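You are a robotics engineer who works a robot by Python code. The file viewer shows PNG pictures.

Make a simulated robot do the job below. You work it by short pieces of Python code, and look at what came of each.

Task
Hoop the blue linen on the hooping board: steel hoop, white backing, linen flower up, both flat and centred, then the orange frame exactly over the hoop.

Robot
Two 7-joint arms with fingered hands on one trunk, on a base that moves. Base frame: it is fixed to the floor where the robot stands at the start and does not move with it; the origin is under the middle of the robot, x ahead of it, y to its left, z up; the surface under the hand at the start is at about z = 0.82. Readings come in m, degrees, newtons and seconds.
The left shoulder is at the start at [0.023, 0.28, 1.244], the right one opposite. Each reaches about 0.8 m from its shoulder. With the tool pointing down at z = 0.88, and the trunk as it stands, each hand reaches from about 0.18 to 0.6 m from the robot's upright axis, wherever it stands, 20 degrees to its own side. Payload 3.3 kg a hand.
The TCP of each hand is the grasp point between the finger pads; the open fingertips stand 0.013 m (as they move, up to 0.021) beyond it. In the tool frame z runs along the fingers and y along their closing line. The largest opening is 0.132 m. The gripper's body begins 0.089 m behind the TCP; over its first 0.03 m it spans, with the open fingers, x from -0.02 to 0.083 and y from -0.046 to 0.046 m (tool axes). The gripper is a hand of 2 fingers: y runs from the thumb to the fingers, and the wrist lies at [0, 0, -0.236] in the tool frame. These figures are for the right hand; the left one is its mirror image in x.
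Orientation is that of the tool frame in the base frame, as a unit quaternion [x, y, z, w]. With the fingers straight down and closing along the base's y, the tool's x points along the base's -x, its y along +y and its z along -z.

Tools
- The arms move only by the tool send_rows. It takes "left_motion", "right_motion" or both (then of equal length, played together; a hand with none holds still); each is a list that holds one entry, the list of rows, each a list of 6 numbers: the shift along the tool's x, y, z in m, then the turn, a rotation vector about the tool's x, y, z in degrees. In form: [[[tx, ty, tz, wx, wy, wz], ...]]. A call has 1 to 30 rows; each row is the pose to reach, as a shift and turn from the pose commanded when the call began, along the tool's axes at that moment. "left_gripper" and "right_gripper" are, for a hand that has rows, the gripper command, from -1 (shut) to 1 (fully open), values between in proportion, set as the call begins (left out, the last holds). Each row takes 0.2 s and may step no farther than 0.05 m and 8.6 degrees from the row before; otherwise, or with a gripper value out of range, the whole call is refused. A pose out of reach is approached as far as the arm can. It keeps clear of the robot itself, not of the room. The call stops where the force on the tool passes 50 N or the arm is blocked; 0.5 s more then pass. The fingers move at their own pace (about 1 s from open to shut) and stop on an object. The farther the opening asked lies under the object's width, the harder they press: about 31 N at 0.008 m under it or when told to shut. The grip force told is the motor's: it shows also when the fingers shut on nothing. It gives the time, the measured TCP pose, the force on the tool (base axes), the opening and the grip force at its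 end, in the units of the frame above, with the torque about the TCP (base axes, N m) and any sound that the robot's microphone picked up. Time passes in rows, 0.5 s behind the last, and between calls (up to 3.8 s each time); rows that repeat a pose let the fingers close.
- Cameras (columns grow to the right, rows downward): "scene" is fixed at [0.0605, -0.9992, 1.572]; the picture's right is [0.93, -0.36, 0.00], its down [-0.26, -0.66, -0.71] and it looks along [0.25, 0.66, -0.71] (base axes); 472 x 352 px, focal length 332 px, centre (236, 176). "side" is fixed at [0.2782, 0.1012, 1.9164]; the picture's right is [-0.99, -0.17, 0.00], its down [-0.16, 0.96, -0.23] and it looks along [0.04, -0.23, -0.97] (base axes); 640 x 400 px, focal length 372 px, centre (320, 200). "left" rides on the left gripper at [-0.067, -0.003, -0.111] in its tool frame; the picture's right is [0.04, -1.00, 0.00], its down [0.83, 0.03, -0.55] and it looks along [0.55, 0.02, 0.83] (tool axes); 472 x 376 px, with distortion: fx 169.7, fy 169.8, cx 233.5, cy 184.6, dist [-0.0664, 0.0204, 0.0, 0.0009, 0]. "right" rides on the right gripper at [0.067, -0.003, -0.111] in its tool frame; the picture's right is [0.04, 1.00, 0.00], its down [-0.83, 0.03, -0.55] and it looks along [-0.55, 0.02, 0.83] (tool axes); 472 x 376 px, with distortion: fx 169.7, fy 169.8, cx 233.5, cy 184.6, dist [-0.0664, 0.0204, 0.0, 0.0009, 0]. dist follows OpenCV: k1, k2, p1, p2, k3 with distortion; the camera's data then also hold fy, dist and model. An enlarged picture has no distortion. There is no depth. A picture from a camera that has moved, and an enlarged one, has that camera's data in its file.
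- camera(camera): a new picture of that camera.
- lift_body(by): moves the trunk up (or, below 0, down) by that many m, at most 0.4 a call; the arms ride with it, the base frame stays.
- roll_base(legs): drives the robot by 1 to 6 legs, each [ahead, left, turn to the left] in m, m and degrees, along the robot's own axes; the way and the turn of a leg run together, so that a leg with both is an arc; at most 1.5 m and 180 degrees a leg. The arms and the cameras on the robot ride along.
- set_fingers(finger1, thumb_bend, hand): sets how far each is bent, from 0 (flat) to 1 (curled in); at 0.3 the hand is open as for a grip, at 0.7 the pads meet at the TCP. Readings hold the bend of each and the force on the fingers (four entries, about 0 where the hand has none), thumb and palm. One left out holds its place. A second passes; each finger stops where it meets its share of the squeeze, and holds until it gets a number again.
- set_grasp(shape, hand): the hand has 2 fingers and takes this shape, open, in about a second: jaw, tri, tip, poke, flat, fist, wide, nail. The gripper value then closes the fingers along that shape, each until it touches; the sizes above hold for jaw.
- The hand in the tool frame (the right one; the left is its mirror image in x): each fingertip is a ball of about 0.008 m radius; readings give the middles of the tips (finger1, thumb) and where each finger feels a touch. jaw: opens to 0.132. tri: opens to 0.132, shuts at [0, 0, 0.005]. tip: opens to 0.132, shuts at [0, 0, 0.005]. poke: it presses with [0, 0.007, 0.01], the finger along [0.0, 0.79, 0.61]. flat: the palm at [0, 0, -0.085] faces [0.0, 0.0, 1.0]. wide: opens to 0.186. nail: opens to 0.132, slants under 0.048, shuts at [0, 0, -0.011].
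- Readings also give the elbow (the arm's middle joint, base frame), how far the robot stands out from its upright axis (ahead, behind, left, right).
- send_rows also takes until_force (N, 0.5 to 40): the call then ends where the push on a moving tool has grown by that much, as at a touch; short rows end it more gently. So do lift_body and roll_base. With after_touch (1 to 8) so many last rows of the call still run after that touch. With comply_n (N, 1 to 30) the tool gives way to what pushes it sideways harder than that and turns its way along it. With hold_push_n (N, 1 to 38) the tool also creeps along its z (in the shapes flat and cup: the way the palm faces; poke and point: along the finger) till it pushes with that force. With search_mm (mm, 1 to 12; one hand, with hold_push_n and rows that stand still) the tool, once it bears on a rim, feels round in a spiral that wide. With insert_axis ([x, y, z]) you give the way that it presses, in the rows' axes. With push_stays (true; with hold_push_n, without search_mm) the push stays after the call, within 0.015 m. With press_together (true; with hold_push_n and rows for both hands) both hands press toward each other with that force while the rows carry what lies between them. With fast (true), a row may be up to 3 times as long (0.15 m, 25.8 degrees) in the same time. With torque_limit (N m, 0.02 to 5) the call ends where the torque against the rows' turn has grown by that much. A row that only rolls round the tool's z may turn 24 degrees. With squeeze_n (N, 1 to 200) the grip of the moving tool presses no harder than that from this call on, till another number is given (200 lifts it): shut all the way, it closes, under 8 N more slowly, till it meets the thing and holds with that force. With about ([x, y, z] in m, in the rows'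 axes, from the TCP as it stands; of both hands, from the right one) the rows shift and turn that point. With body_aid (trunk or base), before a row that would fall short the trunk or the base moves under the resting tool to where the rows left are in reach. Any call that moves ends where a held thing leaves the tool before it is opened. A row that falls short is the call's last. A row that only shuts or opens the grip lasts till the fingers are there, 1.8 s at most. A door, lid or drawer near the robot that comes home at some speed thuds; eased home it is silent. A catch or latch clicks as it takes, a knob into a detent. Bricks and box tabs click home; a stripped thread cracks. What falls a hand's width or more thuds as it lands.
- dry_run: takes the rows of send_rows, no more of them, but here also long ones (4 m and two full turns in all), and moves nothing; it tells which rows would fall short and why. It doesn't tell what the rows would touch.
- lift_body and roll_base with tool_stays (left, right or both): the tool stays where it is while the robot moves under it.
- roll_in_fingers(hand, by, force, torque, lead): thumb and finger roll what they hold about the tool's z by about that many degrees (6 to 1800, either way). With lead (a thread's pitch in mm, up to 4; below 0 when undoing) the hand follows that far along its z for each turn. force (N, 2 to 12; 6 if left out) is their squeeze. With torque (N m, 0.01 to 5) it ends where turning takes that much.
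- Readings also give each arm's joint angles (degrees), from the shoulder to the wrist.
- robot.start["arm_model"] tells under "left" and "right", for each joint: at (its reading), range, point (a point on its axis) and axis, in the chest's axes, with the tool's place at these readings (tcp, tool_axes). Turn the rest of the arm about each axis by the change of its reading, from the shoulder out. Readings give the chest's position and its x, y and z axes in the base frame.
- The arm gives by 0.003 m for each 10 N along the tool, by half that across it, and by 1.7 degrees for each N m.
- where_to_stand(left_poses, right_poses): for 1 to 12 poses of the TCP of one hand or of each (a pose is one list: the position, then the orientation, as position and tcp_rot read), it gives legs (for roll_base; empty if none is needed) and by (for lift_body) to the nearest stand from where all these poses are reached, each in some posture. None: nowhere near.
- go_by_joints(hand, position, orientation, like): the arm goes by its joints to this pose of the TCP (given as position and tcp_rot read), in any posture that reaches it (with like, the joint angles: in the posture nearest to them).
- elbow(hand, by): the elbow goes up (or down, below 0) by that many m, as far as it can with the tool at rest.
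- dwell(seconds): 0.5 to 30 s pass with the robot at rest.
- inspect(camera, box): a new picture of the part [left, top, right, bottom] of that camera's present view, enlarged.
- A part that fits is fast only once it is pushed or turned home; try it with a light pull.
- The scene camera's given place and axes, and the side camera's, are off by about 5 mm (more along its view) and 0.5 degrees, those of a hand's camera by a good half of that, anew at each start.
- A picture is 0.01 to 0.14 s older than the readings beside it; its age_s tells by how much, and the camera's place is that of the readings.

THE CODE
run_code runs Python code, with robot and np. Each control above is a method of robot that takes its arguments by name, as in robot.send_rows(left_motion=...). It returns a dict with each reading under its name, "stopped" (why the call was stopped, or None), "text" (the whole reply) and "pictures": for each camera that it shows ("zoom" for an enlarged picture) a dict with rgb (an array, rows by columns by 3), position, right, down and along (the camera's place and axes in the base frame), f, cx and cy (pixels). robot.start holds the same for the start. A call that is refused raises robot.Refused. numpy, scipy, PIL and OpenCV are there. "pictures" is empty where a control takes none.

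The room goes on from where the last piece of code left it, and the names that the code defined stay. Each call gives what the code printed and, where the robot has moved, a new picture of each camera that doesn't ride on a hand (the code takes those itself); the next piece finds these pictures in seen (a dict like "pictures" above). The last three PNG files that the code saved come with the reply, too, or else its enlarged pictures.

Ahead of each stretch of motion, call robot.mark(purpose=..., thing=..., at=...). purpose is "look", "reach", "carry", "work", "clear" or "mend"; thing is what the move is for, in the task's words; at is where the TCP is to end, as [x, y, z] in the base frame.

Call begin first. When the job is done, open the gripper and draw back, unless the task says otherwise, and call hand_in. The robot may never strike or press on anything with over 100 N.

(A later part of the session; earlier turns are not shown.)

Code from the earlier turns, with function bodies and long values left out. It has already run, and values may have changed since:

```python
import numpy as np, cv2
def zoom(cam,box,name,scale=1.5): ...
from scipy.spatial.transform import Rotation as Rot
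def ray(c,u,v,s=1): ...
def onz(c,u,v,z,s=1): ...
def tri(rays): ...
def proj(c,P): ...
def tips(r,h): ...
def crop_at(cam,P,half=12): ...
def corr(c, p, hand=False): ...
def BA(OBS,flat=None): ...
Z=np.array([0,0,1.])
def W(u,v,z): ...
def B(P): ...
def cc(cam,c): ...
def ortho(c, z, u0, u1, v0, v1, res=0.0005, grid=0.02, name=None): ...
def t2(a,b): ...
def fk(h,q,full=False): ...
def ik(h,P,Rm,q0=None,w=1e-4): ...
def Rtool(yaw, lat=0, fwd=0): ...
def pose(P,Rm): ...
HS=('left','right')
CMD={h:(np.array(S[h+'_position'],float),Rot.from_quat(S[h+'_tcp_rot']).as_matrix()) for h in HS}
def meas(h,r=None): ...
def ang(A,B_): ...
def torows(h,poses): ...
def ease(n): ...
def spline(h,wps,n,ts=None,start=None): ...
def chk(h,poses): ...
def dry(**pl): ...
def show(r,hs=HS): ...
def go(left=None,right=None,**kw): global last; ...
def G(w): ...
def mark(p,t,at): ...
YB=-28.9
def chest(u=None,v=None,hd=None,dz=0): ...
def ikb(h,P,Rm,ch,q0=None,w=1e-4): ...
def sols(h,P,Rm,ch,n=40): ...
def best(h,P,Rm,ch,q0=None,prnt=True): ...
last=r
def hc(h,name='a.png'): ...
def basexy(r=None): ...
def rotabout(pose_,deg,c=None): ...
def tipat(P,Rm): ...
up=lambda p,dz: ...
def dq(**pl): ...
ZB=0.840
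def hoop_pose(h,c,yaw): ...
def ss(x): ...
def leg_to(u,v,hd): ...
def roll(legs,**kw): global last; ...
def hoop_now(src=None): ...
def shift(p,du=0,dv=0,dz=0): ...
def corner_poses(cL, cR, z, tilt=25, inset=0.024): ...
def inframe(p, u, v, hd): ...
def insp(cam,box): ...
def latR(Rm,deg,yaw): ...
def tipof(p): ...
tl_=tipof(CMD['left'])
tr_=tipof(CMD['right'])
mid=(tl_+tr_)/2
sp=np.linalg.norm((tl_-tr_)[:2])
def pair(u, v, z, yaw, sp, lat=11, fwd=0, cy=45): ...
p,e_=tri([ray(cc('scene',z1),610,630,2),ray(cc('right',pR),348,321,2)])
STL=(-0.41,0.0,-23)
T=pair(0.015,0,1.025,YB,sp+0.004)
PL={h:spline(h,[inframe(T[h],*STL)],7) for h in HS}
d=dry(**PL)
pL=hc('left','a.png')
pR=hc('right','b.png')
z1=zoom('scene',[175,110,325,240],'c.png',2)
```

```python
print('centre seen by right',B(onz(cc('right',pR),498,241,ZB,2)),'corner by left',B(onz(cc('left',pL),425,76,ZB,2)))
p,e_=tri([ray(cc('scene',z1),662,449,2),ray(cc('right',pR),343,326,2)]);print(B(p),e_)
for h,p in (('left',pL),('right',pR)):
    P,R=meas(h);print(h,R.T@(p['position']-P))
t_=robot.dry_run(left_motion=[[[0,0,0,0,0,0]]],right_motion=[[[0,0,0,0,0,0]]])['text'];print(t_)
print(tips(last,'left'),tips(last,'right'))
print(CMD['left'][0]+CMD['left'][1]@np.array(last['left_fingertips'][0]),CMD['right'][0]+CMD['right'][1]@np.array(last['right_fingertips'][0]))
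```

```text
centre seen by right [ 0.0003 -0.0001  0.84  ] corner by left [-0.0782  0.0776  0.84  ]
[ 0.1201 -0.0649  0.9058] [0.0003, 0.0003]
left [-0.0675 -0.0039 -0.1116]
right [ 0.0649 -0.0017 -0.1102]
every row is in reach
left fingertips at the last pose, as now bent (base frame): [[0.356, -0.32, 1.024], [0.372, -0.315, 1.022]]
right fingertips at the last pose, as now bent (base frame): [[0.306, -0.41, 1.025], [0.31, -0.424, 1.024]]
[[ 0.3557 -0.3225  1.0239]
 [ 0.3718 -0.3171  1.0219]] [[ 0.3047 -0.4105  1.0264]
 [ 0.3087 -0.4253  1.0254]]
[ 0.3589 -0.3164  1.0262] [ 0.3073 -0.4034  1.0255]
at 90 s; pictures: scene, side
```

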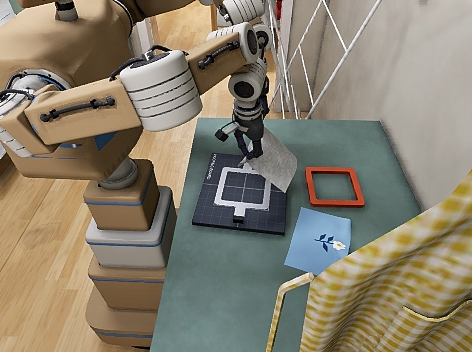

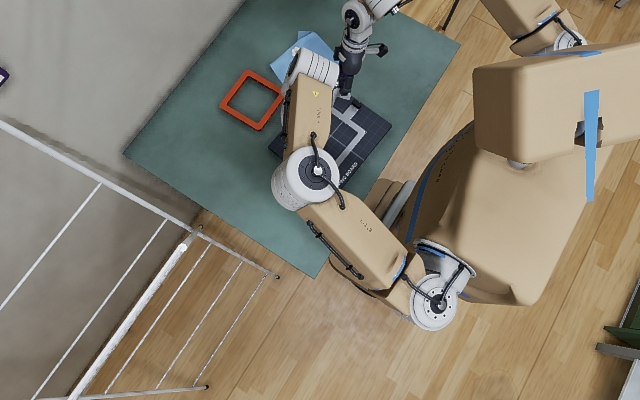

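```python
import re,ast
def resync(hs=HS):
    t=robot.dry_run(**{h+'_motion':[[[0,0,0,0,0,0]]] for h in hs})['text']
    for h in hs:
        l=[x for x in t.split('\n') if x.startswith(h+' fingertips')][0]
        tp=np.array(ast.literal_eval(l.split(': ')[1])).mean(0)
        R=meas(h)[1] if ang(meas(h)[1],CMD[h][1])>0.7 else CMD[h][1]
        CMD[h]=(tp-R@np.mean(last[h+'_fingertips'],0),R)
resync()
wps=[pair(0.02,-0.004,0.968,YB,sp+0.004),pair(-0.02,-0.004,0.922,YB,sp+0.004),pair(-0.05,-0.004,0.888,YB,sp+0.005),pair(-0.064,-0.004,0.872,YB,sp+0.006)]
PL={h:spline(h,[w[h] for w in wps],16) for h in HS}
d=dry(**PL)
if 'every row' in d['text']:
    mark('carry','white backing',pair(-0.064,-0.004,0.854,YB,sp)['right'][0])
    r=go(**PL)
pL=hc('left','a.png');pR=hc('right','b.png')
z1=zoom('scene',[175,125,315,240],'c.png',2)
z2=insp('side',[255,65,415,205])
```

```text
{'left': array([0.017, 0.   ]), 'right': array([0.017, 0.   ])}
every row is in reach
left fingertips at the last pose, as now bent (base frame): [[0.29, -0.283, 0.873], [0.306, -0.279, 0.871]]
right fingertips at the last pose, as now bent (base frame): [[0.236, -0.372, 0.873], [0.24, -0.386, 0.872]]
t 94.5 stopped: None
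  left uvz [-0.0614  0.0527  0.8763] err [ 1.6 -2.4 -0.6] 0.4deg F [0.3, -0.8, -0.2] T [-0.01, 0.02, -0.01] w 0.0001 gf 15.2 ff [0.0, 0.0, 0.0, 0.1, 0.2, 0.0]
     tips [[-0.0646, 0.0472, 0.8725], [-0.0532, 0.0597, 0.8704]] tool [[0.001, 0.0056, 0.0047], [0.0001, -0.0114, 0.0045]] q [93.6, 1.8, -109.3, 91.0, -59.8, 2.9, 38.7] elbow [-0.1265  0.2939  1.2459]
  right uvz [-0.0629 -0.0629  0.8772] err [ 0.5 -1.3  0.3] 0.4deg F [-0.4, 1.0, 0.4] T [0.05, 0.01, -0.01] w 0.0 gf 15.5 ff [0.0, 0.0, 0.1, 0.0, 0.0, 0.1]
     tips [[-0.0693, -0.0554, 0.8729], [-0.0587, -0.0664, 0.8719]] tool [[0.0, 0.0091, 0.0057], [0.0002, -0.0062, 0.0045]] q [94.2, 17.6, -110.3, 108.5, -59.5, -4.4, 50.0] elbow [-0.0717 -0.307   1.2496]
   ["left joints allow a turn about the tool's z of: [230.0, -140.0]", "right joints allow a turn about the tool's z of: [130.0, -230.0]"]
at 95 s; pictures: scene, side, a.png, b.png, c.png
```

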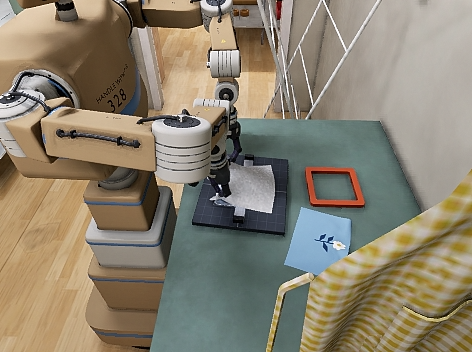

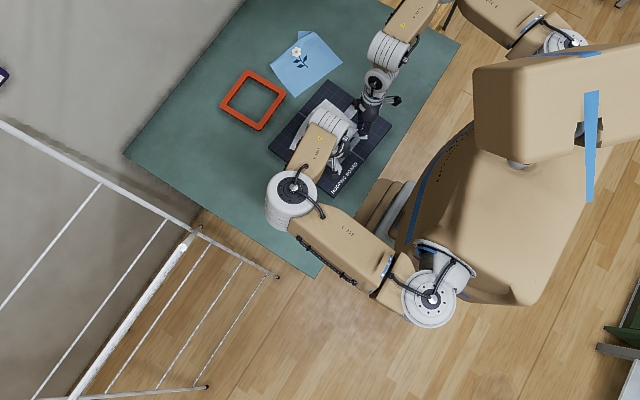

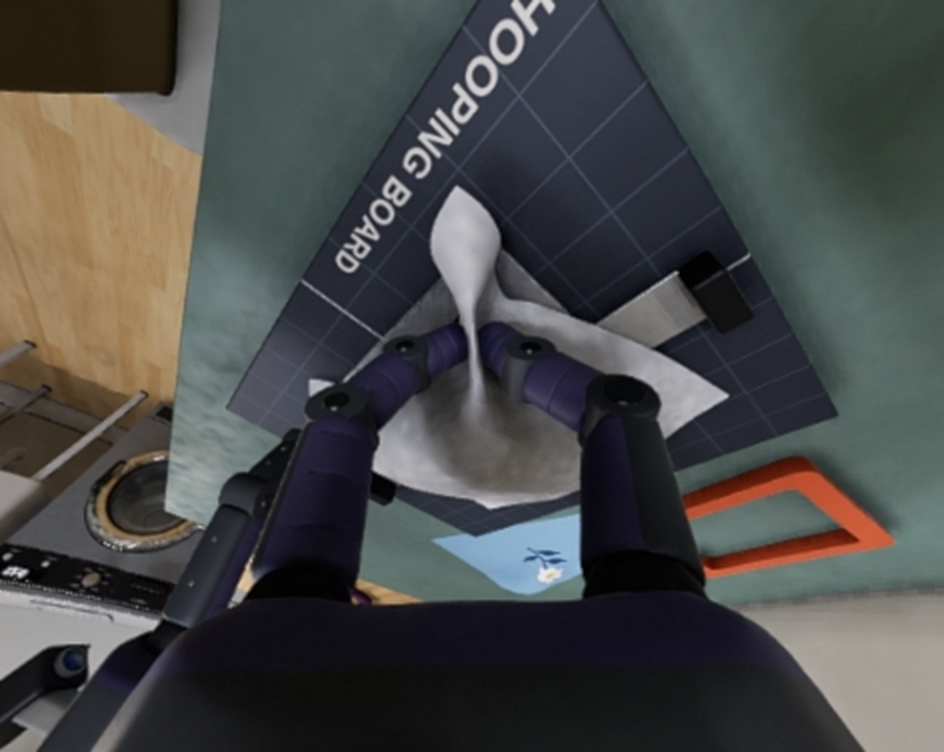

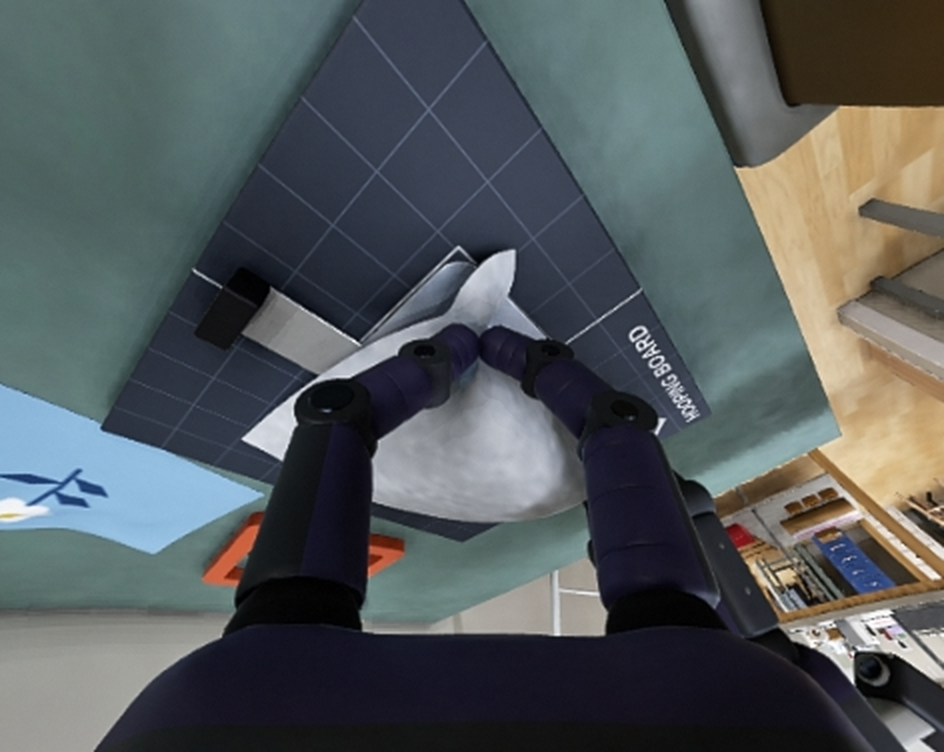

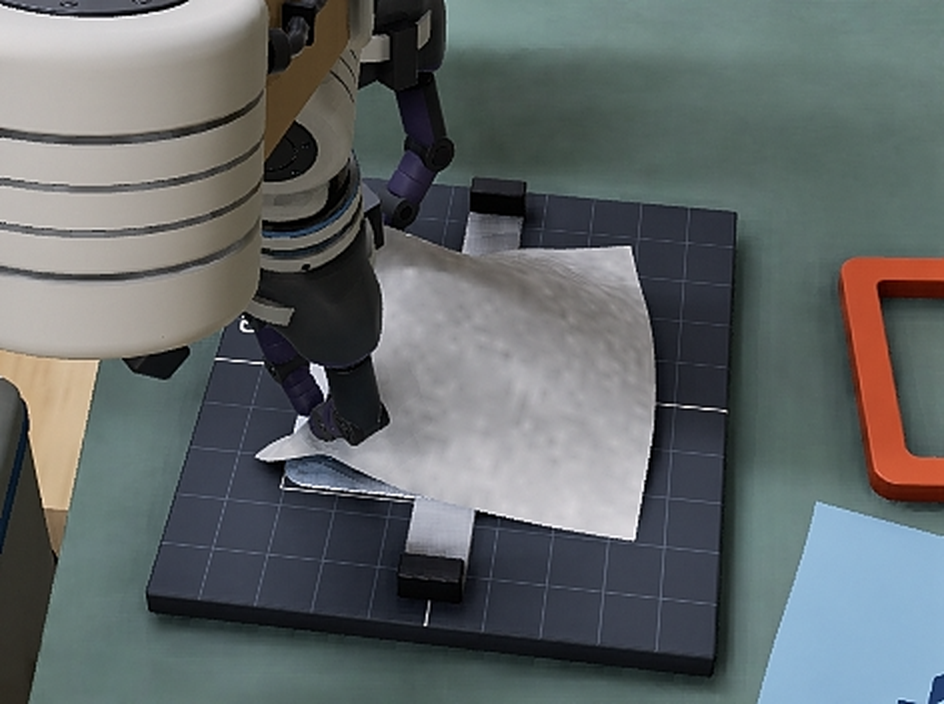

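```python
c=cc('scene',z1)
print('FR',B(onz(c,637,540,0.841,2)),B(onz(cc('right',pR),242,440,0.841,2)))
print('FL',B(onz(c,630,246,0.841,2)),B(onz(cc('left',pL),728,396,0.841,2)))
print('NR',B(tri([ray(c,254,457,2),ray(cc('right',pR),514,250,2)])[0]),B(tri([ray(cc('left',pL),308,379,2),ray(cc('right',pR),514,250,2)])[0]))
print('NL',B(tri([ray(cc('left',pL),458,185,2),ray(cc('right',pR),665,420,2)])[0]))
print('ref',B(onz(c,713,660,ZB,2)),B(onz(c,737,212,ZB,2)))
ortho(cc('side',z2),0.843,-0.15,0.15,-0.16,0.16,0.0004,0.02,'a.png');
```

```text
FR [ 0.09   -0.0887  0.841 ] [ 0.0902 -0.0887  0.841 ]
FL [0.0727 0.1118 0.841 ] [0.0732 0.1106 0.841 ]
NR [-0.0966 -0.0626  0.8406] [-0.096  -0.0629  0.8423]
NL [-0.1008  0.0893  0.858 ]
ref [ 0.1279 -0.151   0.84  ] [0.1286 0.1482 0.84  ]
at 95 s; pictures: a.png
```

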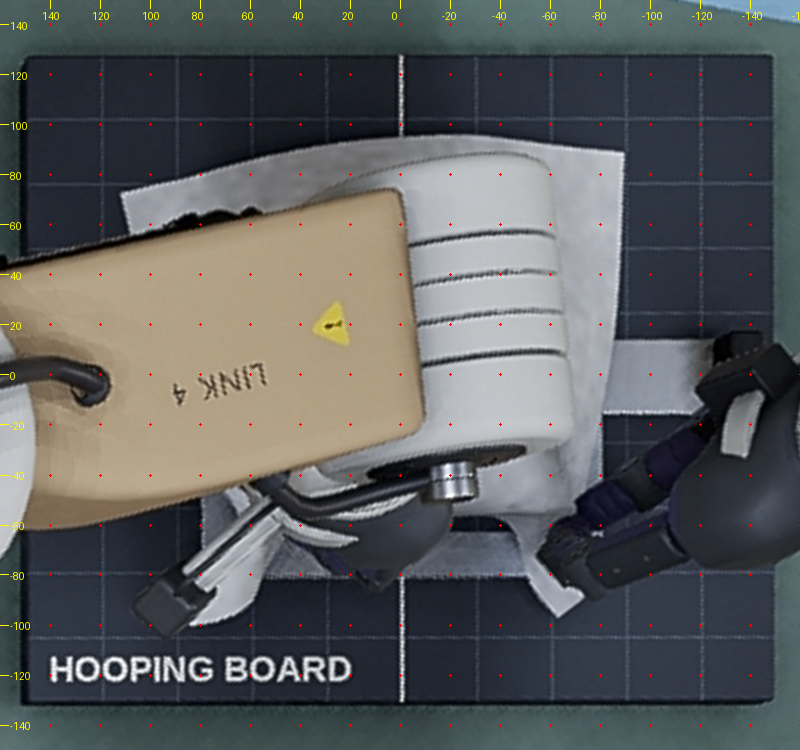

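```python
T=pair(-0.056,-0.006,0.856,YB-4,sp+0.008,lat=10)
PL={h:spline(h,[T[h]],6) for h in HS}
mark('carry','white backing',T['right'][0])
r=go(**PL)
pL=hc('left','a.png');pR=hc('right','b.png')
z1=insp('scene',[175,125,315,240])
z2=insp('side',[255,65,415,205]);ortho(cc('side',z2),0.843,-0.15,0.15,-0.16,0.16,0.0004,0.02,'c.png');
```

```text
t 96.0 stopped: None
  left uvz [-0.0502  0.0527  0.862 ] err [ 1.4 -0.9  1.1] 0.3deg F [0.1, -0.4, 1.1] T [-0.04, 0.01, -0.01] w 0.0001 gf 15.2 ff [0.0, 0.1, 0.1, 0.0, 0.0, 0.0]
     tips [[-0.0538, 0.0475, 0.8582], [-0.0416, 0.0592, 0.8562]] tool [[0.001, 0.0056, 0.0047], [0.0001, -0.0114, 0.0045]] q [92.3, -1.0, -111.9, 84.0, -58.6, 5.6, 31.3] elbow [-0.1234  0.2793  1.2396]
  right uvz [-0.0598 -0.0635  0.8623] err [0.9 1.  1.4] 0.3deg F [0.5, -0.2, -0.1] T [0.01, 0.02, 0.02] w 0.0 gf 14.6 ff [0.0, 0.0, 0.0, 0.1, 0.0, 0.0]
     tips [[-0.0657, -0.0558, 0.8578], [-0.0559, -0.0675, 0.8571]] tool [[0.0, 0.0091, 0.0057], [0.0002, -0.0062, 0.0045]] q [92.1, 16.6, -111.1, 106.1, -59.6, -6.0, 52.4] elbow [-0.0703 -0.3039  1.2375]
   ["left joints allow a turn about the tool's z of: [220.0, -150.0]", "right joints allow a turn about the tool's z of: [120.0, -230.0]"]
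at 96 s; pictures: scene, side, a.png, b.png, c.png
```

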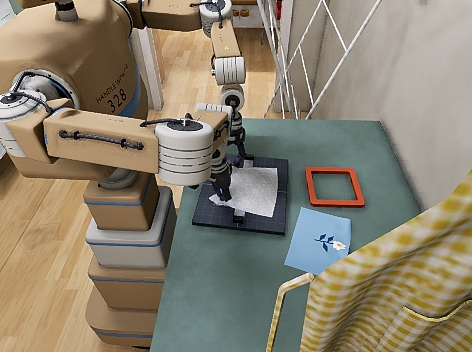

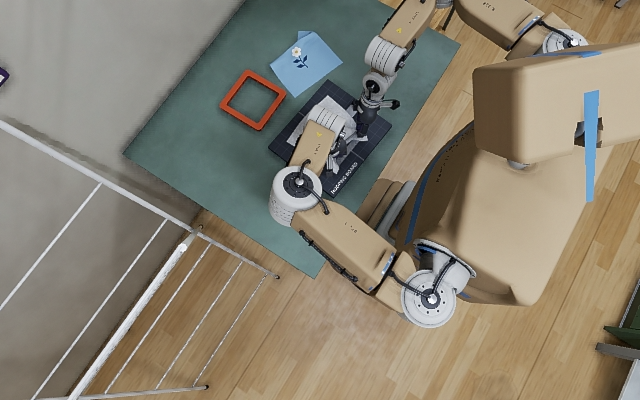

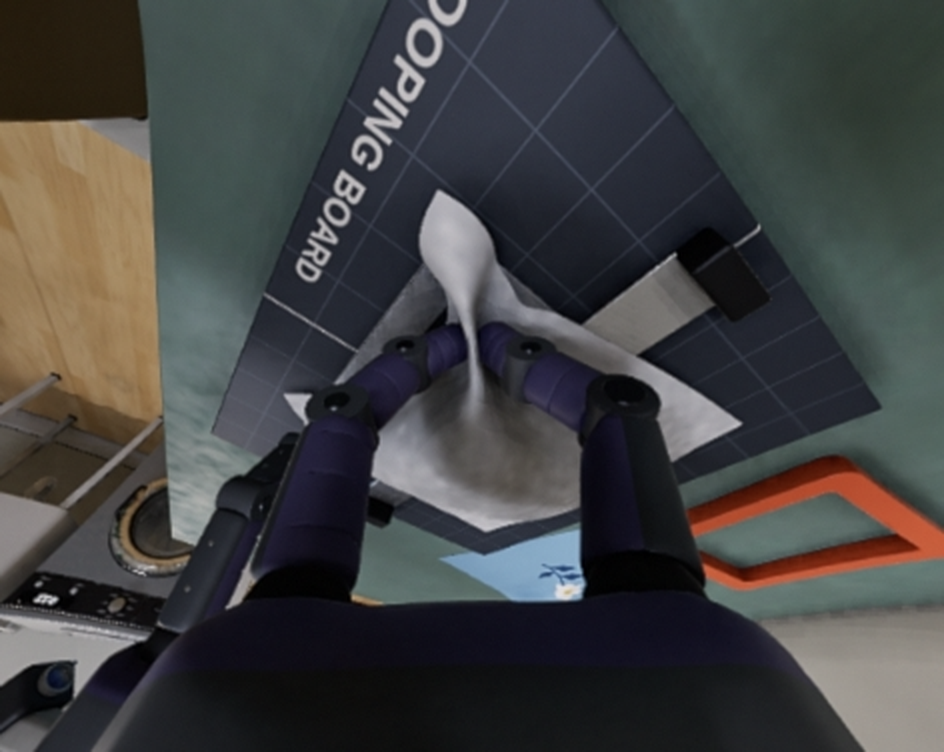

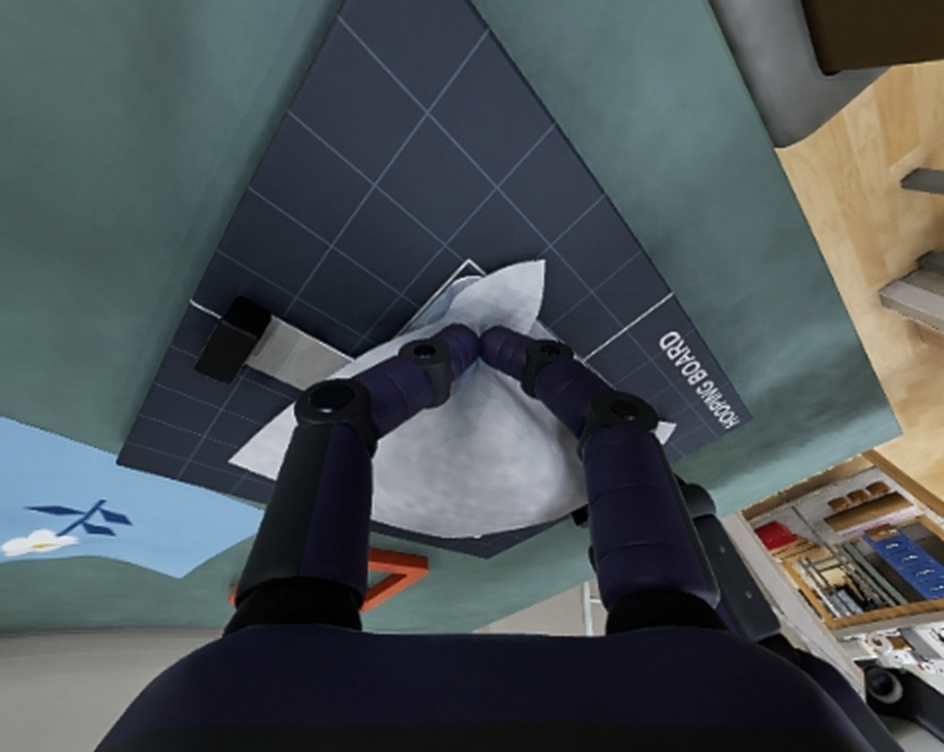

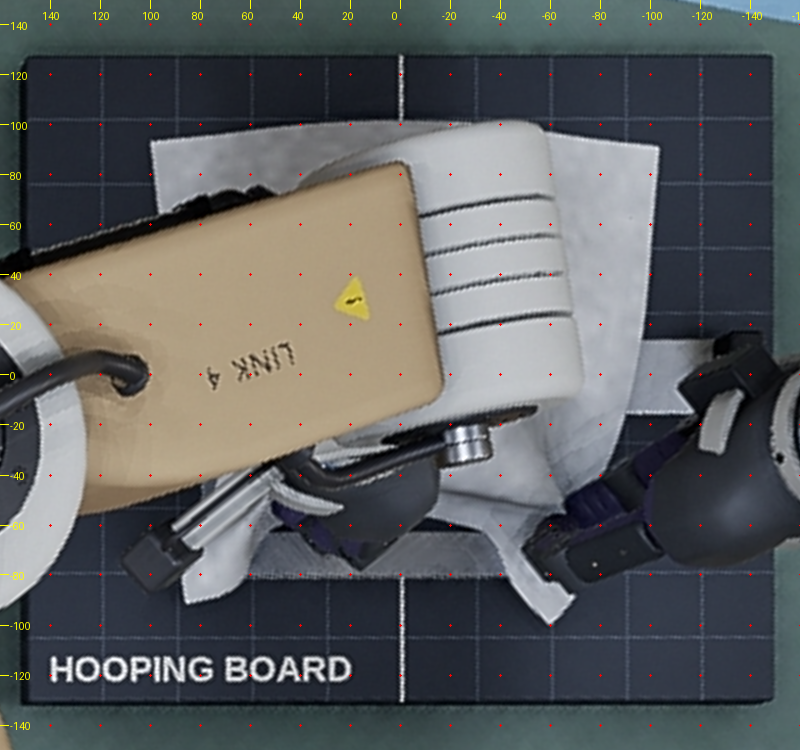

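```python
zz=zoom('scene',[195,155,285,222],'a.png',2)
zz2=zoom('side',[315,115,375,170],'b.png',1.5)
zz3=zoom('right',[190,110,340,230],'c.png',2)
```

```text
at 96 s; pictures: a.png, b.png, c.png
```

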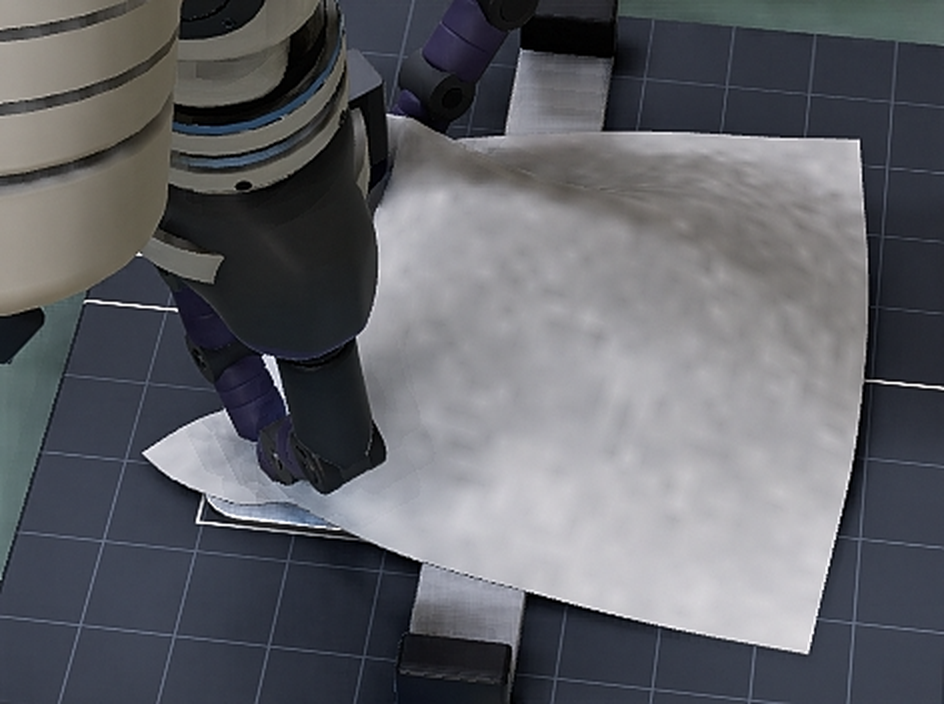

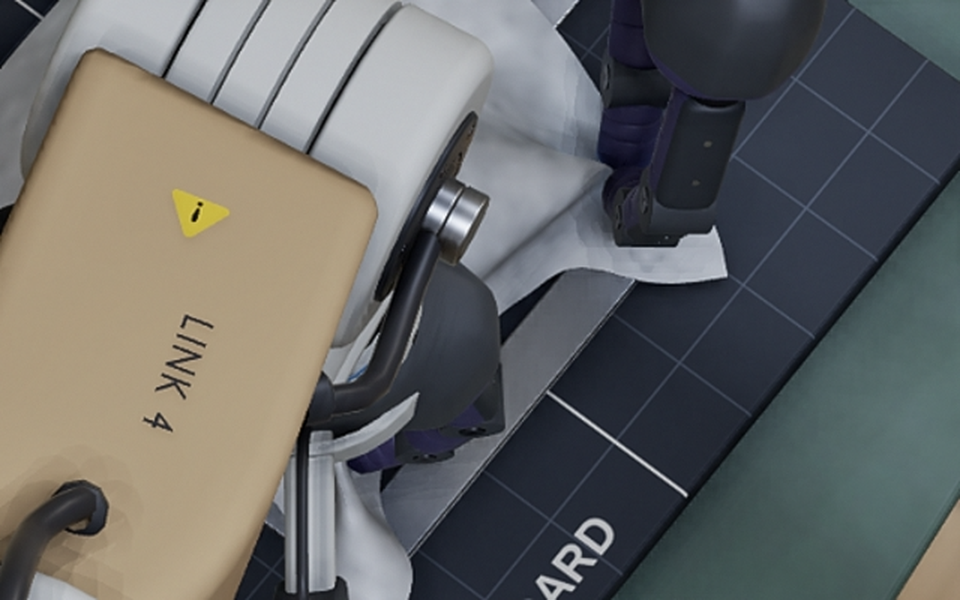

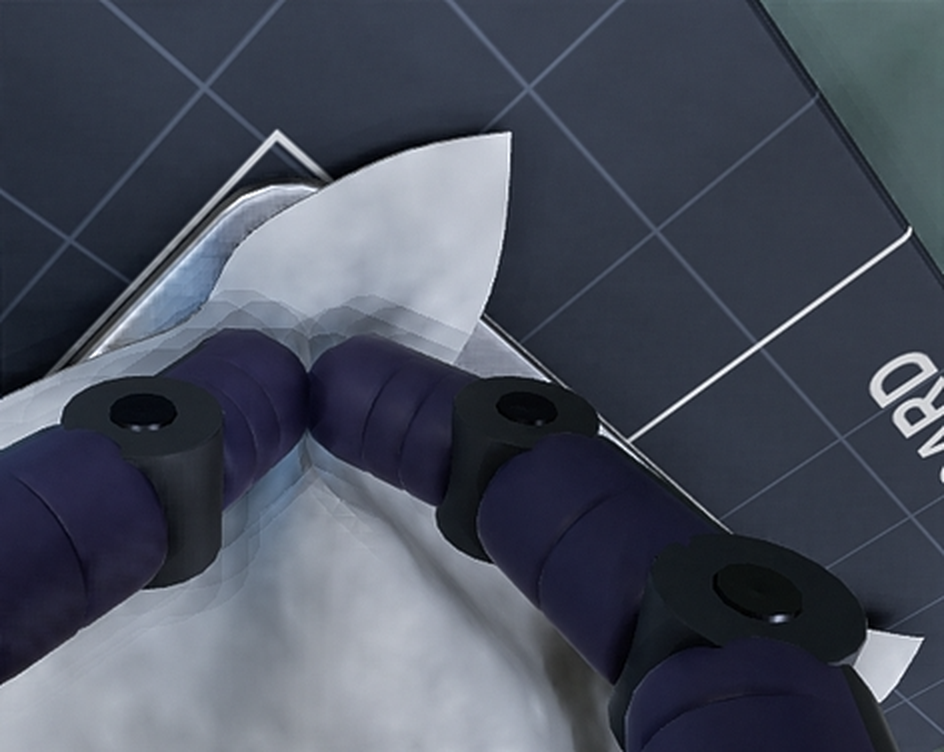

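```python
T=pair(-0.058,-0.005,0.874,YB-4,sp+0.010,lat=10)
mark('clear','white backing',pair(-0.07,-0.005,0.92,YB-4,sp+0.04,lat=10)['right'][0])
r=go(**{h:spline(h,[T[h]],3) for h in HS})
Ts=[pair(-0.058-du,-0.005,0.874+dz,YB-4,sp+0.010+ds,lat=10) for du,dz,ds in [(0,0,0),(0.001,0.001,0.004),(0.003,0.004,0.012),(0.006,0.012,0.02),(0.009,0.025,0.027),(0.012,0.04,0.03)]]
r=go(**{h:[t[h] for t in Ts] for h in HS},left_gripper=G(0.05),right_gripper=G(0.05))
pL=hc('left','a.png')
zz=zoom('scene',[185,140,300,235],'b.png',2)
z2=insp('side',[255,65,415,205]);ortho(cc('side',z2),0.843,-0.15,0.15,-0.16,0.16,0.0004,0.02,'c.png');
```

```text
t 97.1 stopped: None
  left uvz [-0.0516  0.0546  0.8795] err [ 1.9 -1.2  0.6] 0.3deg F [0.8, -0.1, 0.3] T [0.01, -0.04, 0.01] w 0.0001 gf 14.9 ff [0.1, 0.1, 0.0, 0.0, 0.0, 0.0]
     tips [[-0.0552, 0.0495, 0.8757], [-0.043, 0.0612, 0.8737]] tool [[0.001, 0.0056, 0.0047], [0.0001, -0.0114, 0.0045]] q [94.4, 0.1, -110.2, 86.8, -60.2, 6.2, 32.9] elbow [-0.1279  0.2861  1.2488]
  right uvz [-0.0629 -0.0648  0.8799] err [-0.6  0.4  1. ] 0.3deg F [1.5, -0.3, -0.8] T [0.03, 0.0, 0.0] w 0.0 gf 15.1 ff [0.1, 0.0, 0.0, 0.1, 0.0, 0.0]
     tips [[-0.0688, -0.057, 0.8754], [-0.0596, -0.0673, 0.8748]] tool [[0.0, 0.0091, 0.0057], [-0.0002, -0.0047, 0.0046]] q [94.2, 17.2, -109.5, 108.6, -61.4, -4.6, 54.5] elbow [-0.0709 -0.3078  1.2474]
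   ["left joints allow a turn about the tool's z of: [220.0, -150.0]", "right joints allow a turn about the tool's z of: [120.0, -240.0]"]
t 99.4 stopped: None
  left uvz [-0.0621  0.0707  0.9183] err [ 2.8 -0.5 -0.6] 0.3deg F [0.2, 0.0, -0.3] T [0.02, 0.0, -0.03] w 0.0509 gf 0.1 ff [0.0, 0.1, 0.0, 0.0, 0.1, 0.0]
     tips [[-0.0869, 0.0485, 0.9168], [-0.0363, 0.0914, 0.9089]] tool [[0.0001, 0.0329, 0.0055], [0.0003, -0.0339, 0.0055]] q [100.0, 4.5, -107.5, 95.5, -62.5, 8.4, 37.2] elbow [-0.1291  0.3058  1.2758]
  right uvz [-0.0742 -0.0789  0.9192] err [1.3 0.2 0.3] 0.3deg F [0.3, -0.1, 0.4] T [0.01, 0.03, 0.01] w 0.0509 gf 0.0 ff [0.0, 0.1, 0.0, 0.1, 0.0, 0.0]
     tips [[-0.095, -0.0537, 0.918], [-0.0519, -0.1034, 0.9113]] tool [[-0.0004, 0.0323, 0.0054], [0.0, -0.0338, 0.0037]] q [99.4, 21.1, -106.0, 117.1, -65.0, -1.5, 59.9] elbow [-0.0746 -0.3293  1.2762]
   ["left joints allow a turn about the tool's z of: [230.0, -140.0]", "right joints allow a turn about the tool's z of: [110.0, -240.0]"]
at 99 s; pictures: scene, side, a.png, b.png, c.png
```

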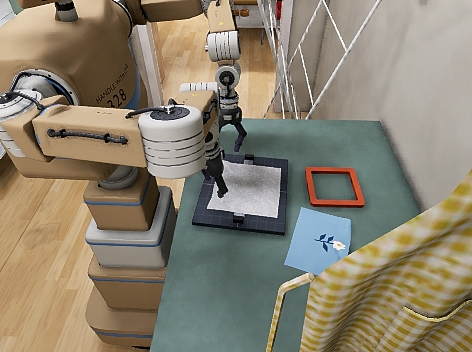

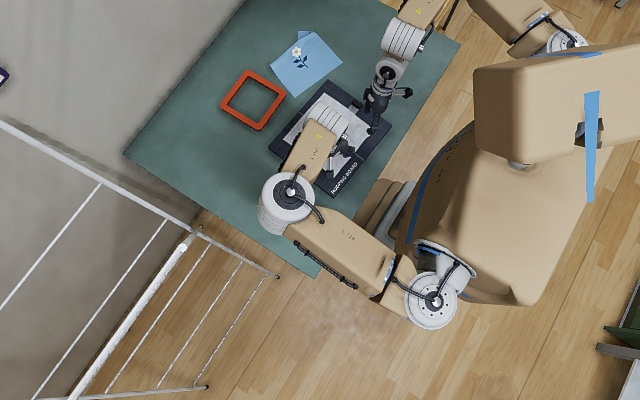

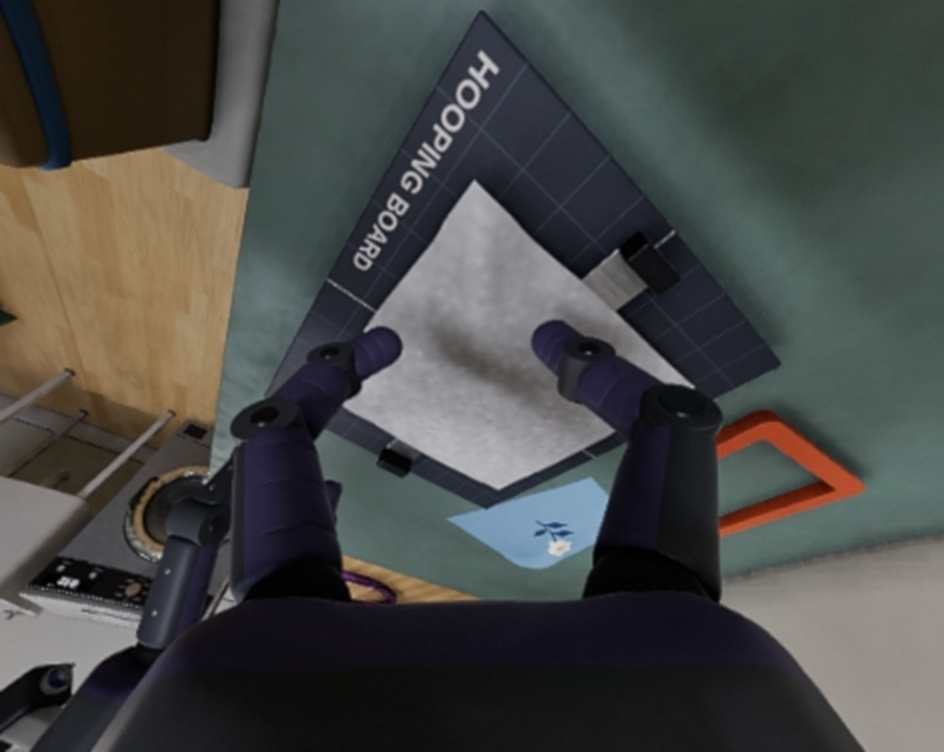

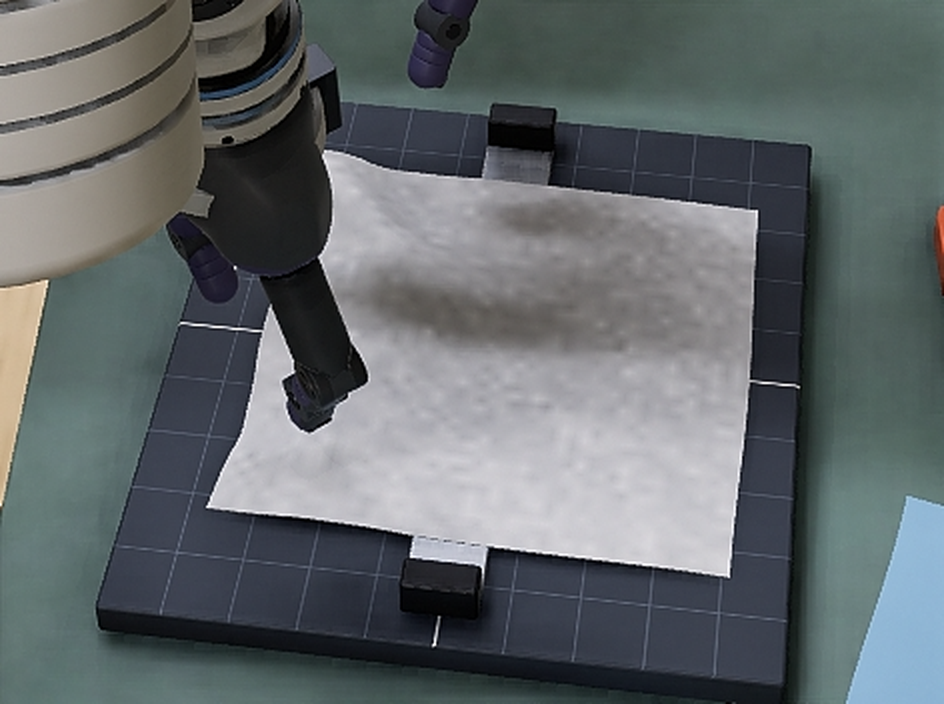

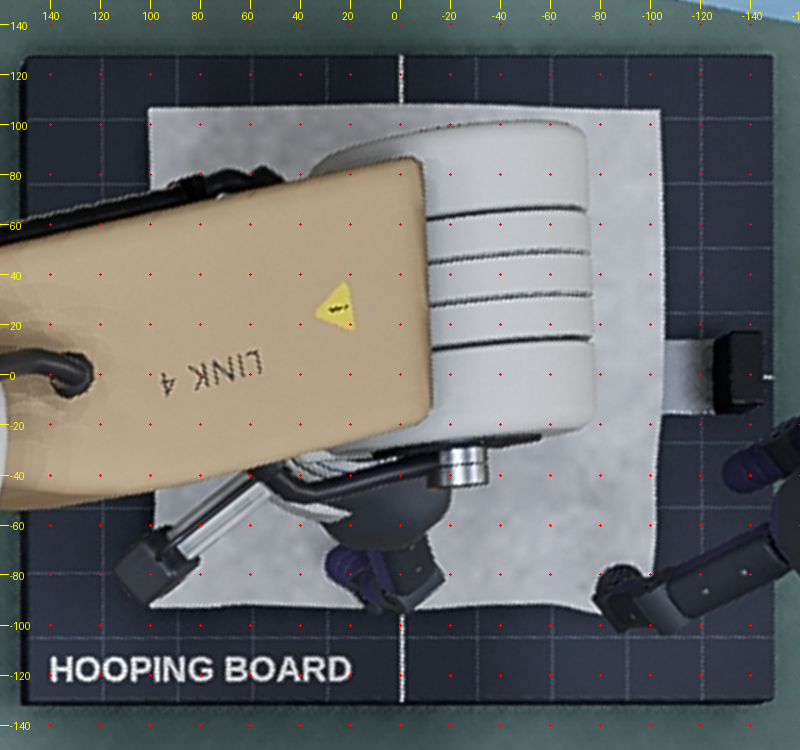

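```python
zs_l3=insp('side',[255,22,355,104]); ortho(cc('side',zs_l3),0.8235,0.1,0.38,-0.3,0.0,0.0004,0.02,'a.png')
cR=np.array([0.1325,-0.2378]);cL=np.array([0.1745,-0.0388])
e2=(cL-cR)/np.linalg.norm(cL-cR);f2=np.array([e2[1],-e2[0]]);yawC=YB+np.degrees(np.arctan2(f2[1],f2[0]));print(yawC)
pc=cR+0.013*f2+0.029*e2;print(pc)
for yw in (-90,90):
    g=tipat(W(*pc,0.8385),Rtool(yawC+yw))
    pth=spline('right',[(W(0.06,-0.19,0.91),Rtool(yawC+yw*0.8)),up(g,0.02),g,up(g,-0.01)],24)
    print(yw,robot.dry_run(right_motion=torows('right',pth))['text'])
    for dz in (0,-0.08,-0.15): print(dz,best('right',g[0]-0.01*Z,g[1],chest(-0.4116,0.0022,-23,dz)))
```

```text
-40.81767590471499
[ 0.1512 -0.2121]
-90 right hand would fall short: row 23, 24 (row 23: joint 3 at its end (1 is at the shoulder); short by 0.006 m and 0.0 degrees; another posture of the arm reaches the last pose; with body_aid the robot looks for a place from which the rows are in reach)
right fingertips at the last pose, as now bent (base frame): [[0.375, -0.592, 0.829], [0.332, -0.643, 0.83]]
0 [  83    0 -146   22  -52   45   60] e=3mm m=1 el=[ 0.3  -0.26 -0.05]
-0.08 [  94    2 -138   28  -66   43   52] e=0mm m=8 el=[ 0.31 -0.27  0.  ]
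-0.15 [ 104    2 -141   33  -70   49   51] e=0mm m=5 el=[ 0.3  -0.27  0.05]
90 right hand would fall short: row 23, 24 (row 23: joint 3 at its end (1 is at the shoulder); short by 0.01 m and 0.0 degrees; another posture of the arm reaches the last pose; with body_aid the robot looks for a place from which the rows are in reach)
right fingertips at the last pose, as now bent (base frame): [[0.332, -0.642, 0.829], [0.376, -0.591, 0.83]]
0 [ 61   5  -3  25 -45 -83 150] e=0mm m=22 el=[ 0.28 -0.31 -0.11]
-0.08 [  94    2 -139   28  -66   43 -128] e=0mm m=8 el=[ 0.31 -0.27  0.  ]
-0.15 [ 104    2 -141   33  -70   49 -129] e=0mm m=5 el=[ 0.3  -0.27  0.05]
at 99 s; pictures: scene, side, a.png
```

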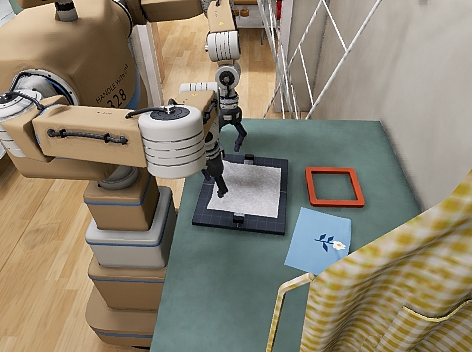

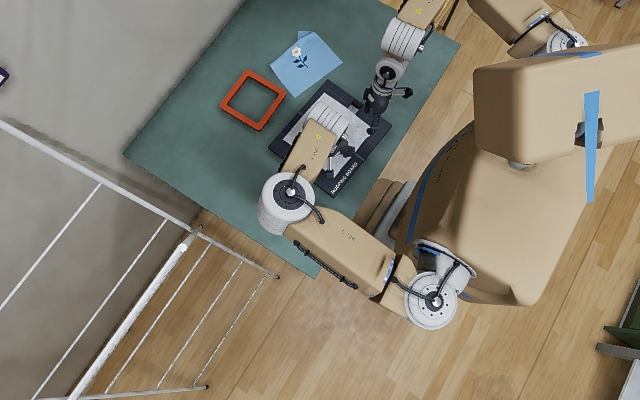

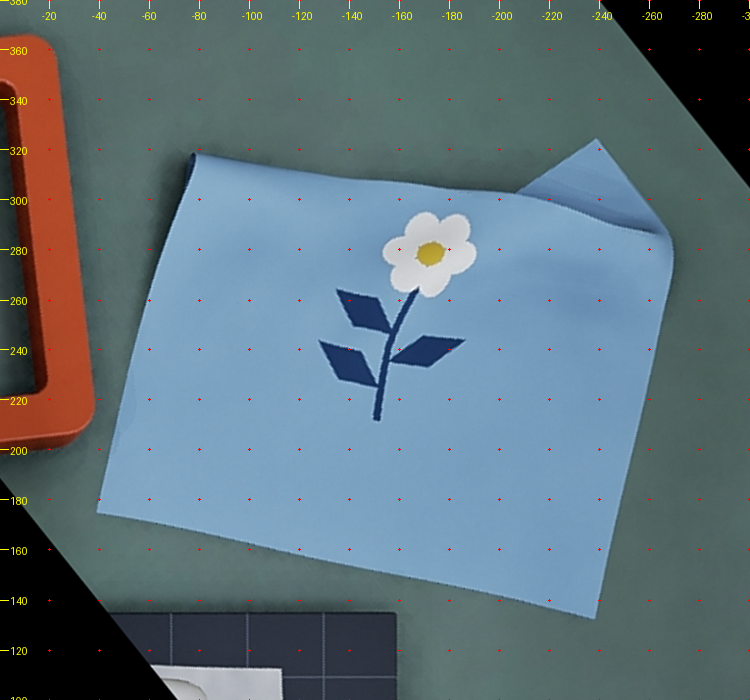

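```python
gr=tipat(W(*pc,0.8385),Rtool(yawC-90))
preR=up(shift(gr,-0.035,0),0.125)
preL=tipat(W(-0.04,0.07,1.01),Rtool(YB+90))
resync()
PL={'right':spline('right',[preR],13),'left':spline('left',[preL],13)}
d=dry(**PL)
def lift(by,**kw):
    global last
    z0=last['chest position'][2];r=robot.lift_body(by=by,**kw);last=r
    for h in HS:
        if kw.get('tool_stays') not in (h,'both'): CMD[h]=up(CMD[h],r['chest position'][2]-z0)
    resync();show(r);return r
if 'every row' in d['text']:
    mark('reach','blue linen',up(gr,-0.008)[0])
    r=go(**PL,left_gripper=G(0.030),right_gripper=G(0.030))
    r=lift(-0.09)
    print(dq(right=spline('right',[up(gr,0.012),gr,up(gr,-0.012)],8)))
pR=hc('right','a.png');pL=hc('left','b.png')
zz=zoom('scene',[185,140,300,235],'c.png',2)
```

```text
{'right': array([0.024, 5.517]), 'left': array([0.01 , 5.123])}
every row is in reach
left fingertips at the last pose, as now bent (base frame): [[0.306, -0.307, 1.01], [0.338, -0.248, 1.01]]
right fingertips at the last pose, as now bent (base frame): [[0.345, -0.576, 0.963], [0.301, -0.627, 0.964]]
t 103.1 stopped: None
  left uvz [-0.0412  0.0703  1.0136] err [-0.9  0.9 -1.4] 0.7deg F [-0.6, -0.1, -0.2] T [-0.01, 0.0, 0.01] w 0.0304 gf 0.0 ff [0.1, 0.0, 0.1, 0.0, 0.1, 0.0]
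     tips [[-0.042, 0.0476, 1.0088], [-0.0411, 0.0942, 1.0096]] tool [[-0.0008, 0.0228, 0.0047], [0.0, -0.0239, 0.0041]] q [117.4, -6.4, -109.4, 85.0, -69.8, 27.3, 85.9] elbow [-0.1522  0.2491  1.3601]
  right uvz [ 0.1173 -0.2127  0.9683] err [ 0.7 -1.1 -0.2] 0.2deg F [0.0, 0.0, 0.4] T [-0.01, 0.03, -0.04] w 0.0299 gf 0.0 ff [0.0, 0.0, 0.0, 0.0, 0.0, 0.0]
     tips [[0.1224, -0.1905, 0.9635], [0.1128, -0.2348, 0.9646]] tool [[-0.0004, 0.0228, 0.0049], [-0.0002, -0.0226, 0.0036]] q [106.3, 15.5, -120.9, 58.4, -74.5, 26.4, 60.3] elbow [-0.0776 -0.3014  1.3028]
   ["left joints allow a turn about the tool's z of: [140.0, -90.0]", "right joints allow a turn about the tool's z of: [120.0, -250.0]"]
t 104.8 stopped: None
  left uvz [-0.0408  0.0695  0.9262] err [-0.1  0.8  1.8] 0.5deg F [0.2, 0.8, -0.5] T [-0.03, 0.03, -0.01] w 0.0305 gf 0.0 ff [0.0, 0.0, 0.1, 0.0, 0.0, 0.0]
     tips [[-0.0416, 0.0467, 0.9215], [-0.0407, 0.0934, 0.9221]] tool [[-0.0008, 0.0228, 0.0047], [0.0, -0.0239, 0.0041]] q [111.3, -5.0, -97.2, 82.4, -83.6, 19.3, 81.4] elbow [-0.1352  0.2588  1.2414]
  right uvz [ 0.1156 -0.2134  0.8789] err [-0.6 -0.8  1.2] 0.3deg F [0.7, -0.3, 0.0] T [0.03, 0.01, -0.01] w 0.0299 gf 0.1 ff [0.0, 0.1, 0.0, 0.0, 0.1, 0.0]
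     tips [[0.1207, -0.1912, 0.8741], [0.1111, -0.2356, 0.8752]] tool [[-0.0004, 0.0228, 0.0049], [-0.0002, -0.0226, 0.0036]] q [103.3, 18.0, -107.1, 56.6, -84.0, 16.2, 55.7] elbow [-0.0689 -0.3132  1.1994]
every row is in reach
at 105 s; pictures: scene, side, a.png, b.png, c.png
```

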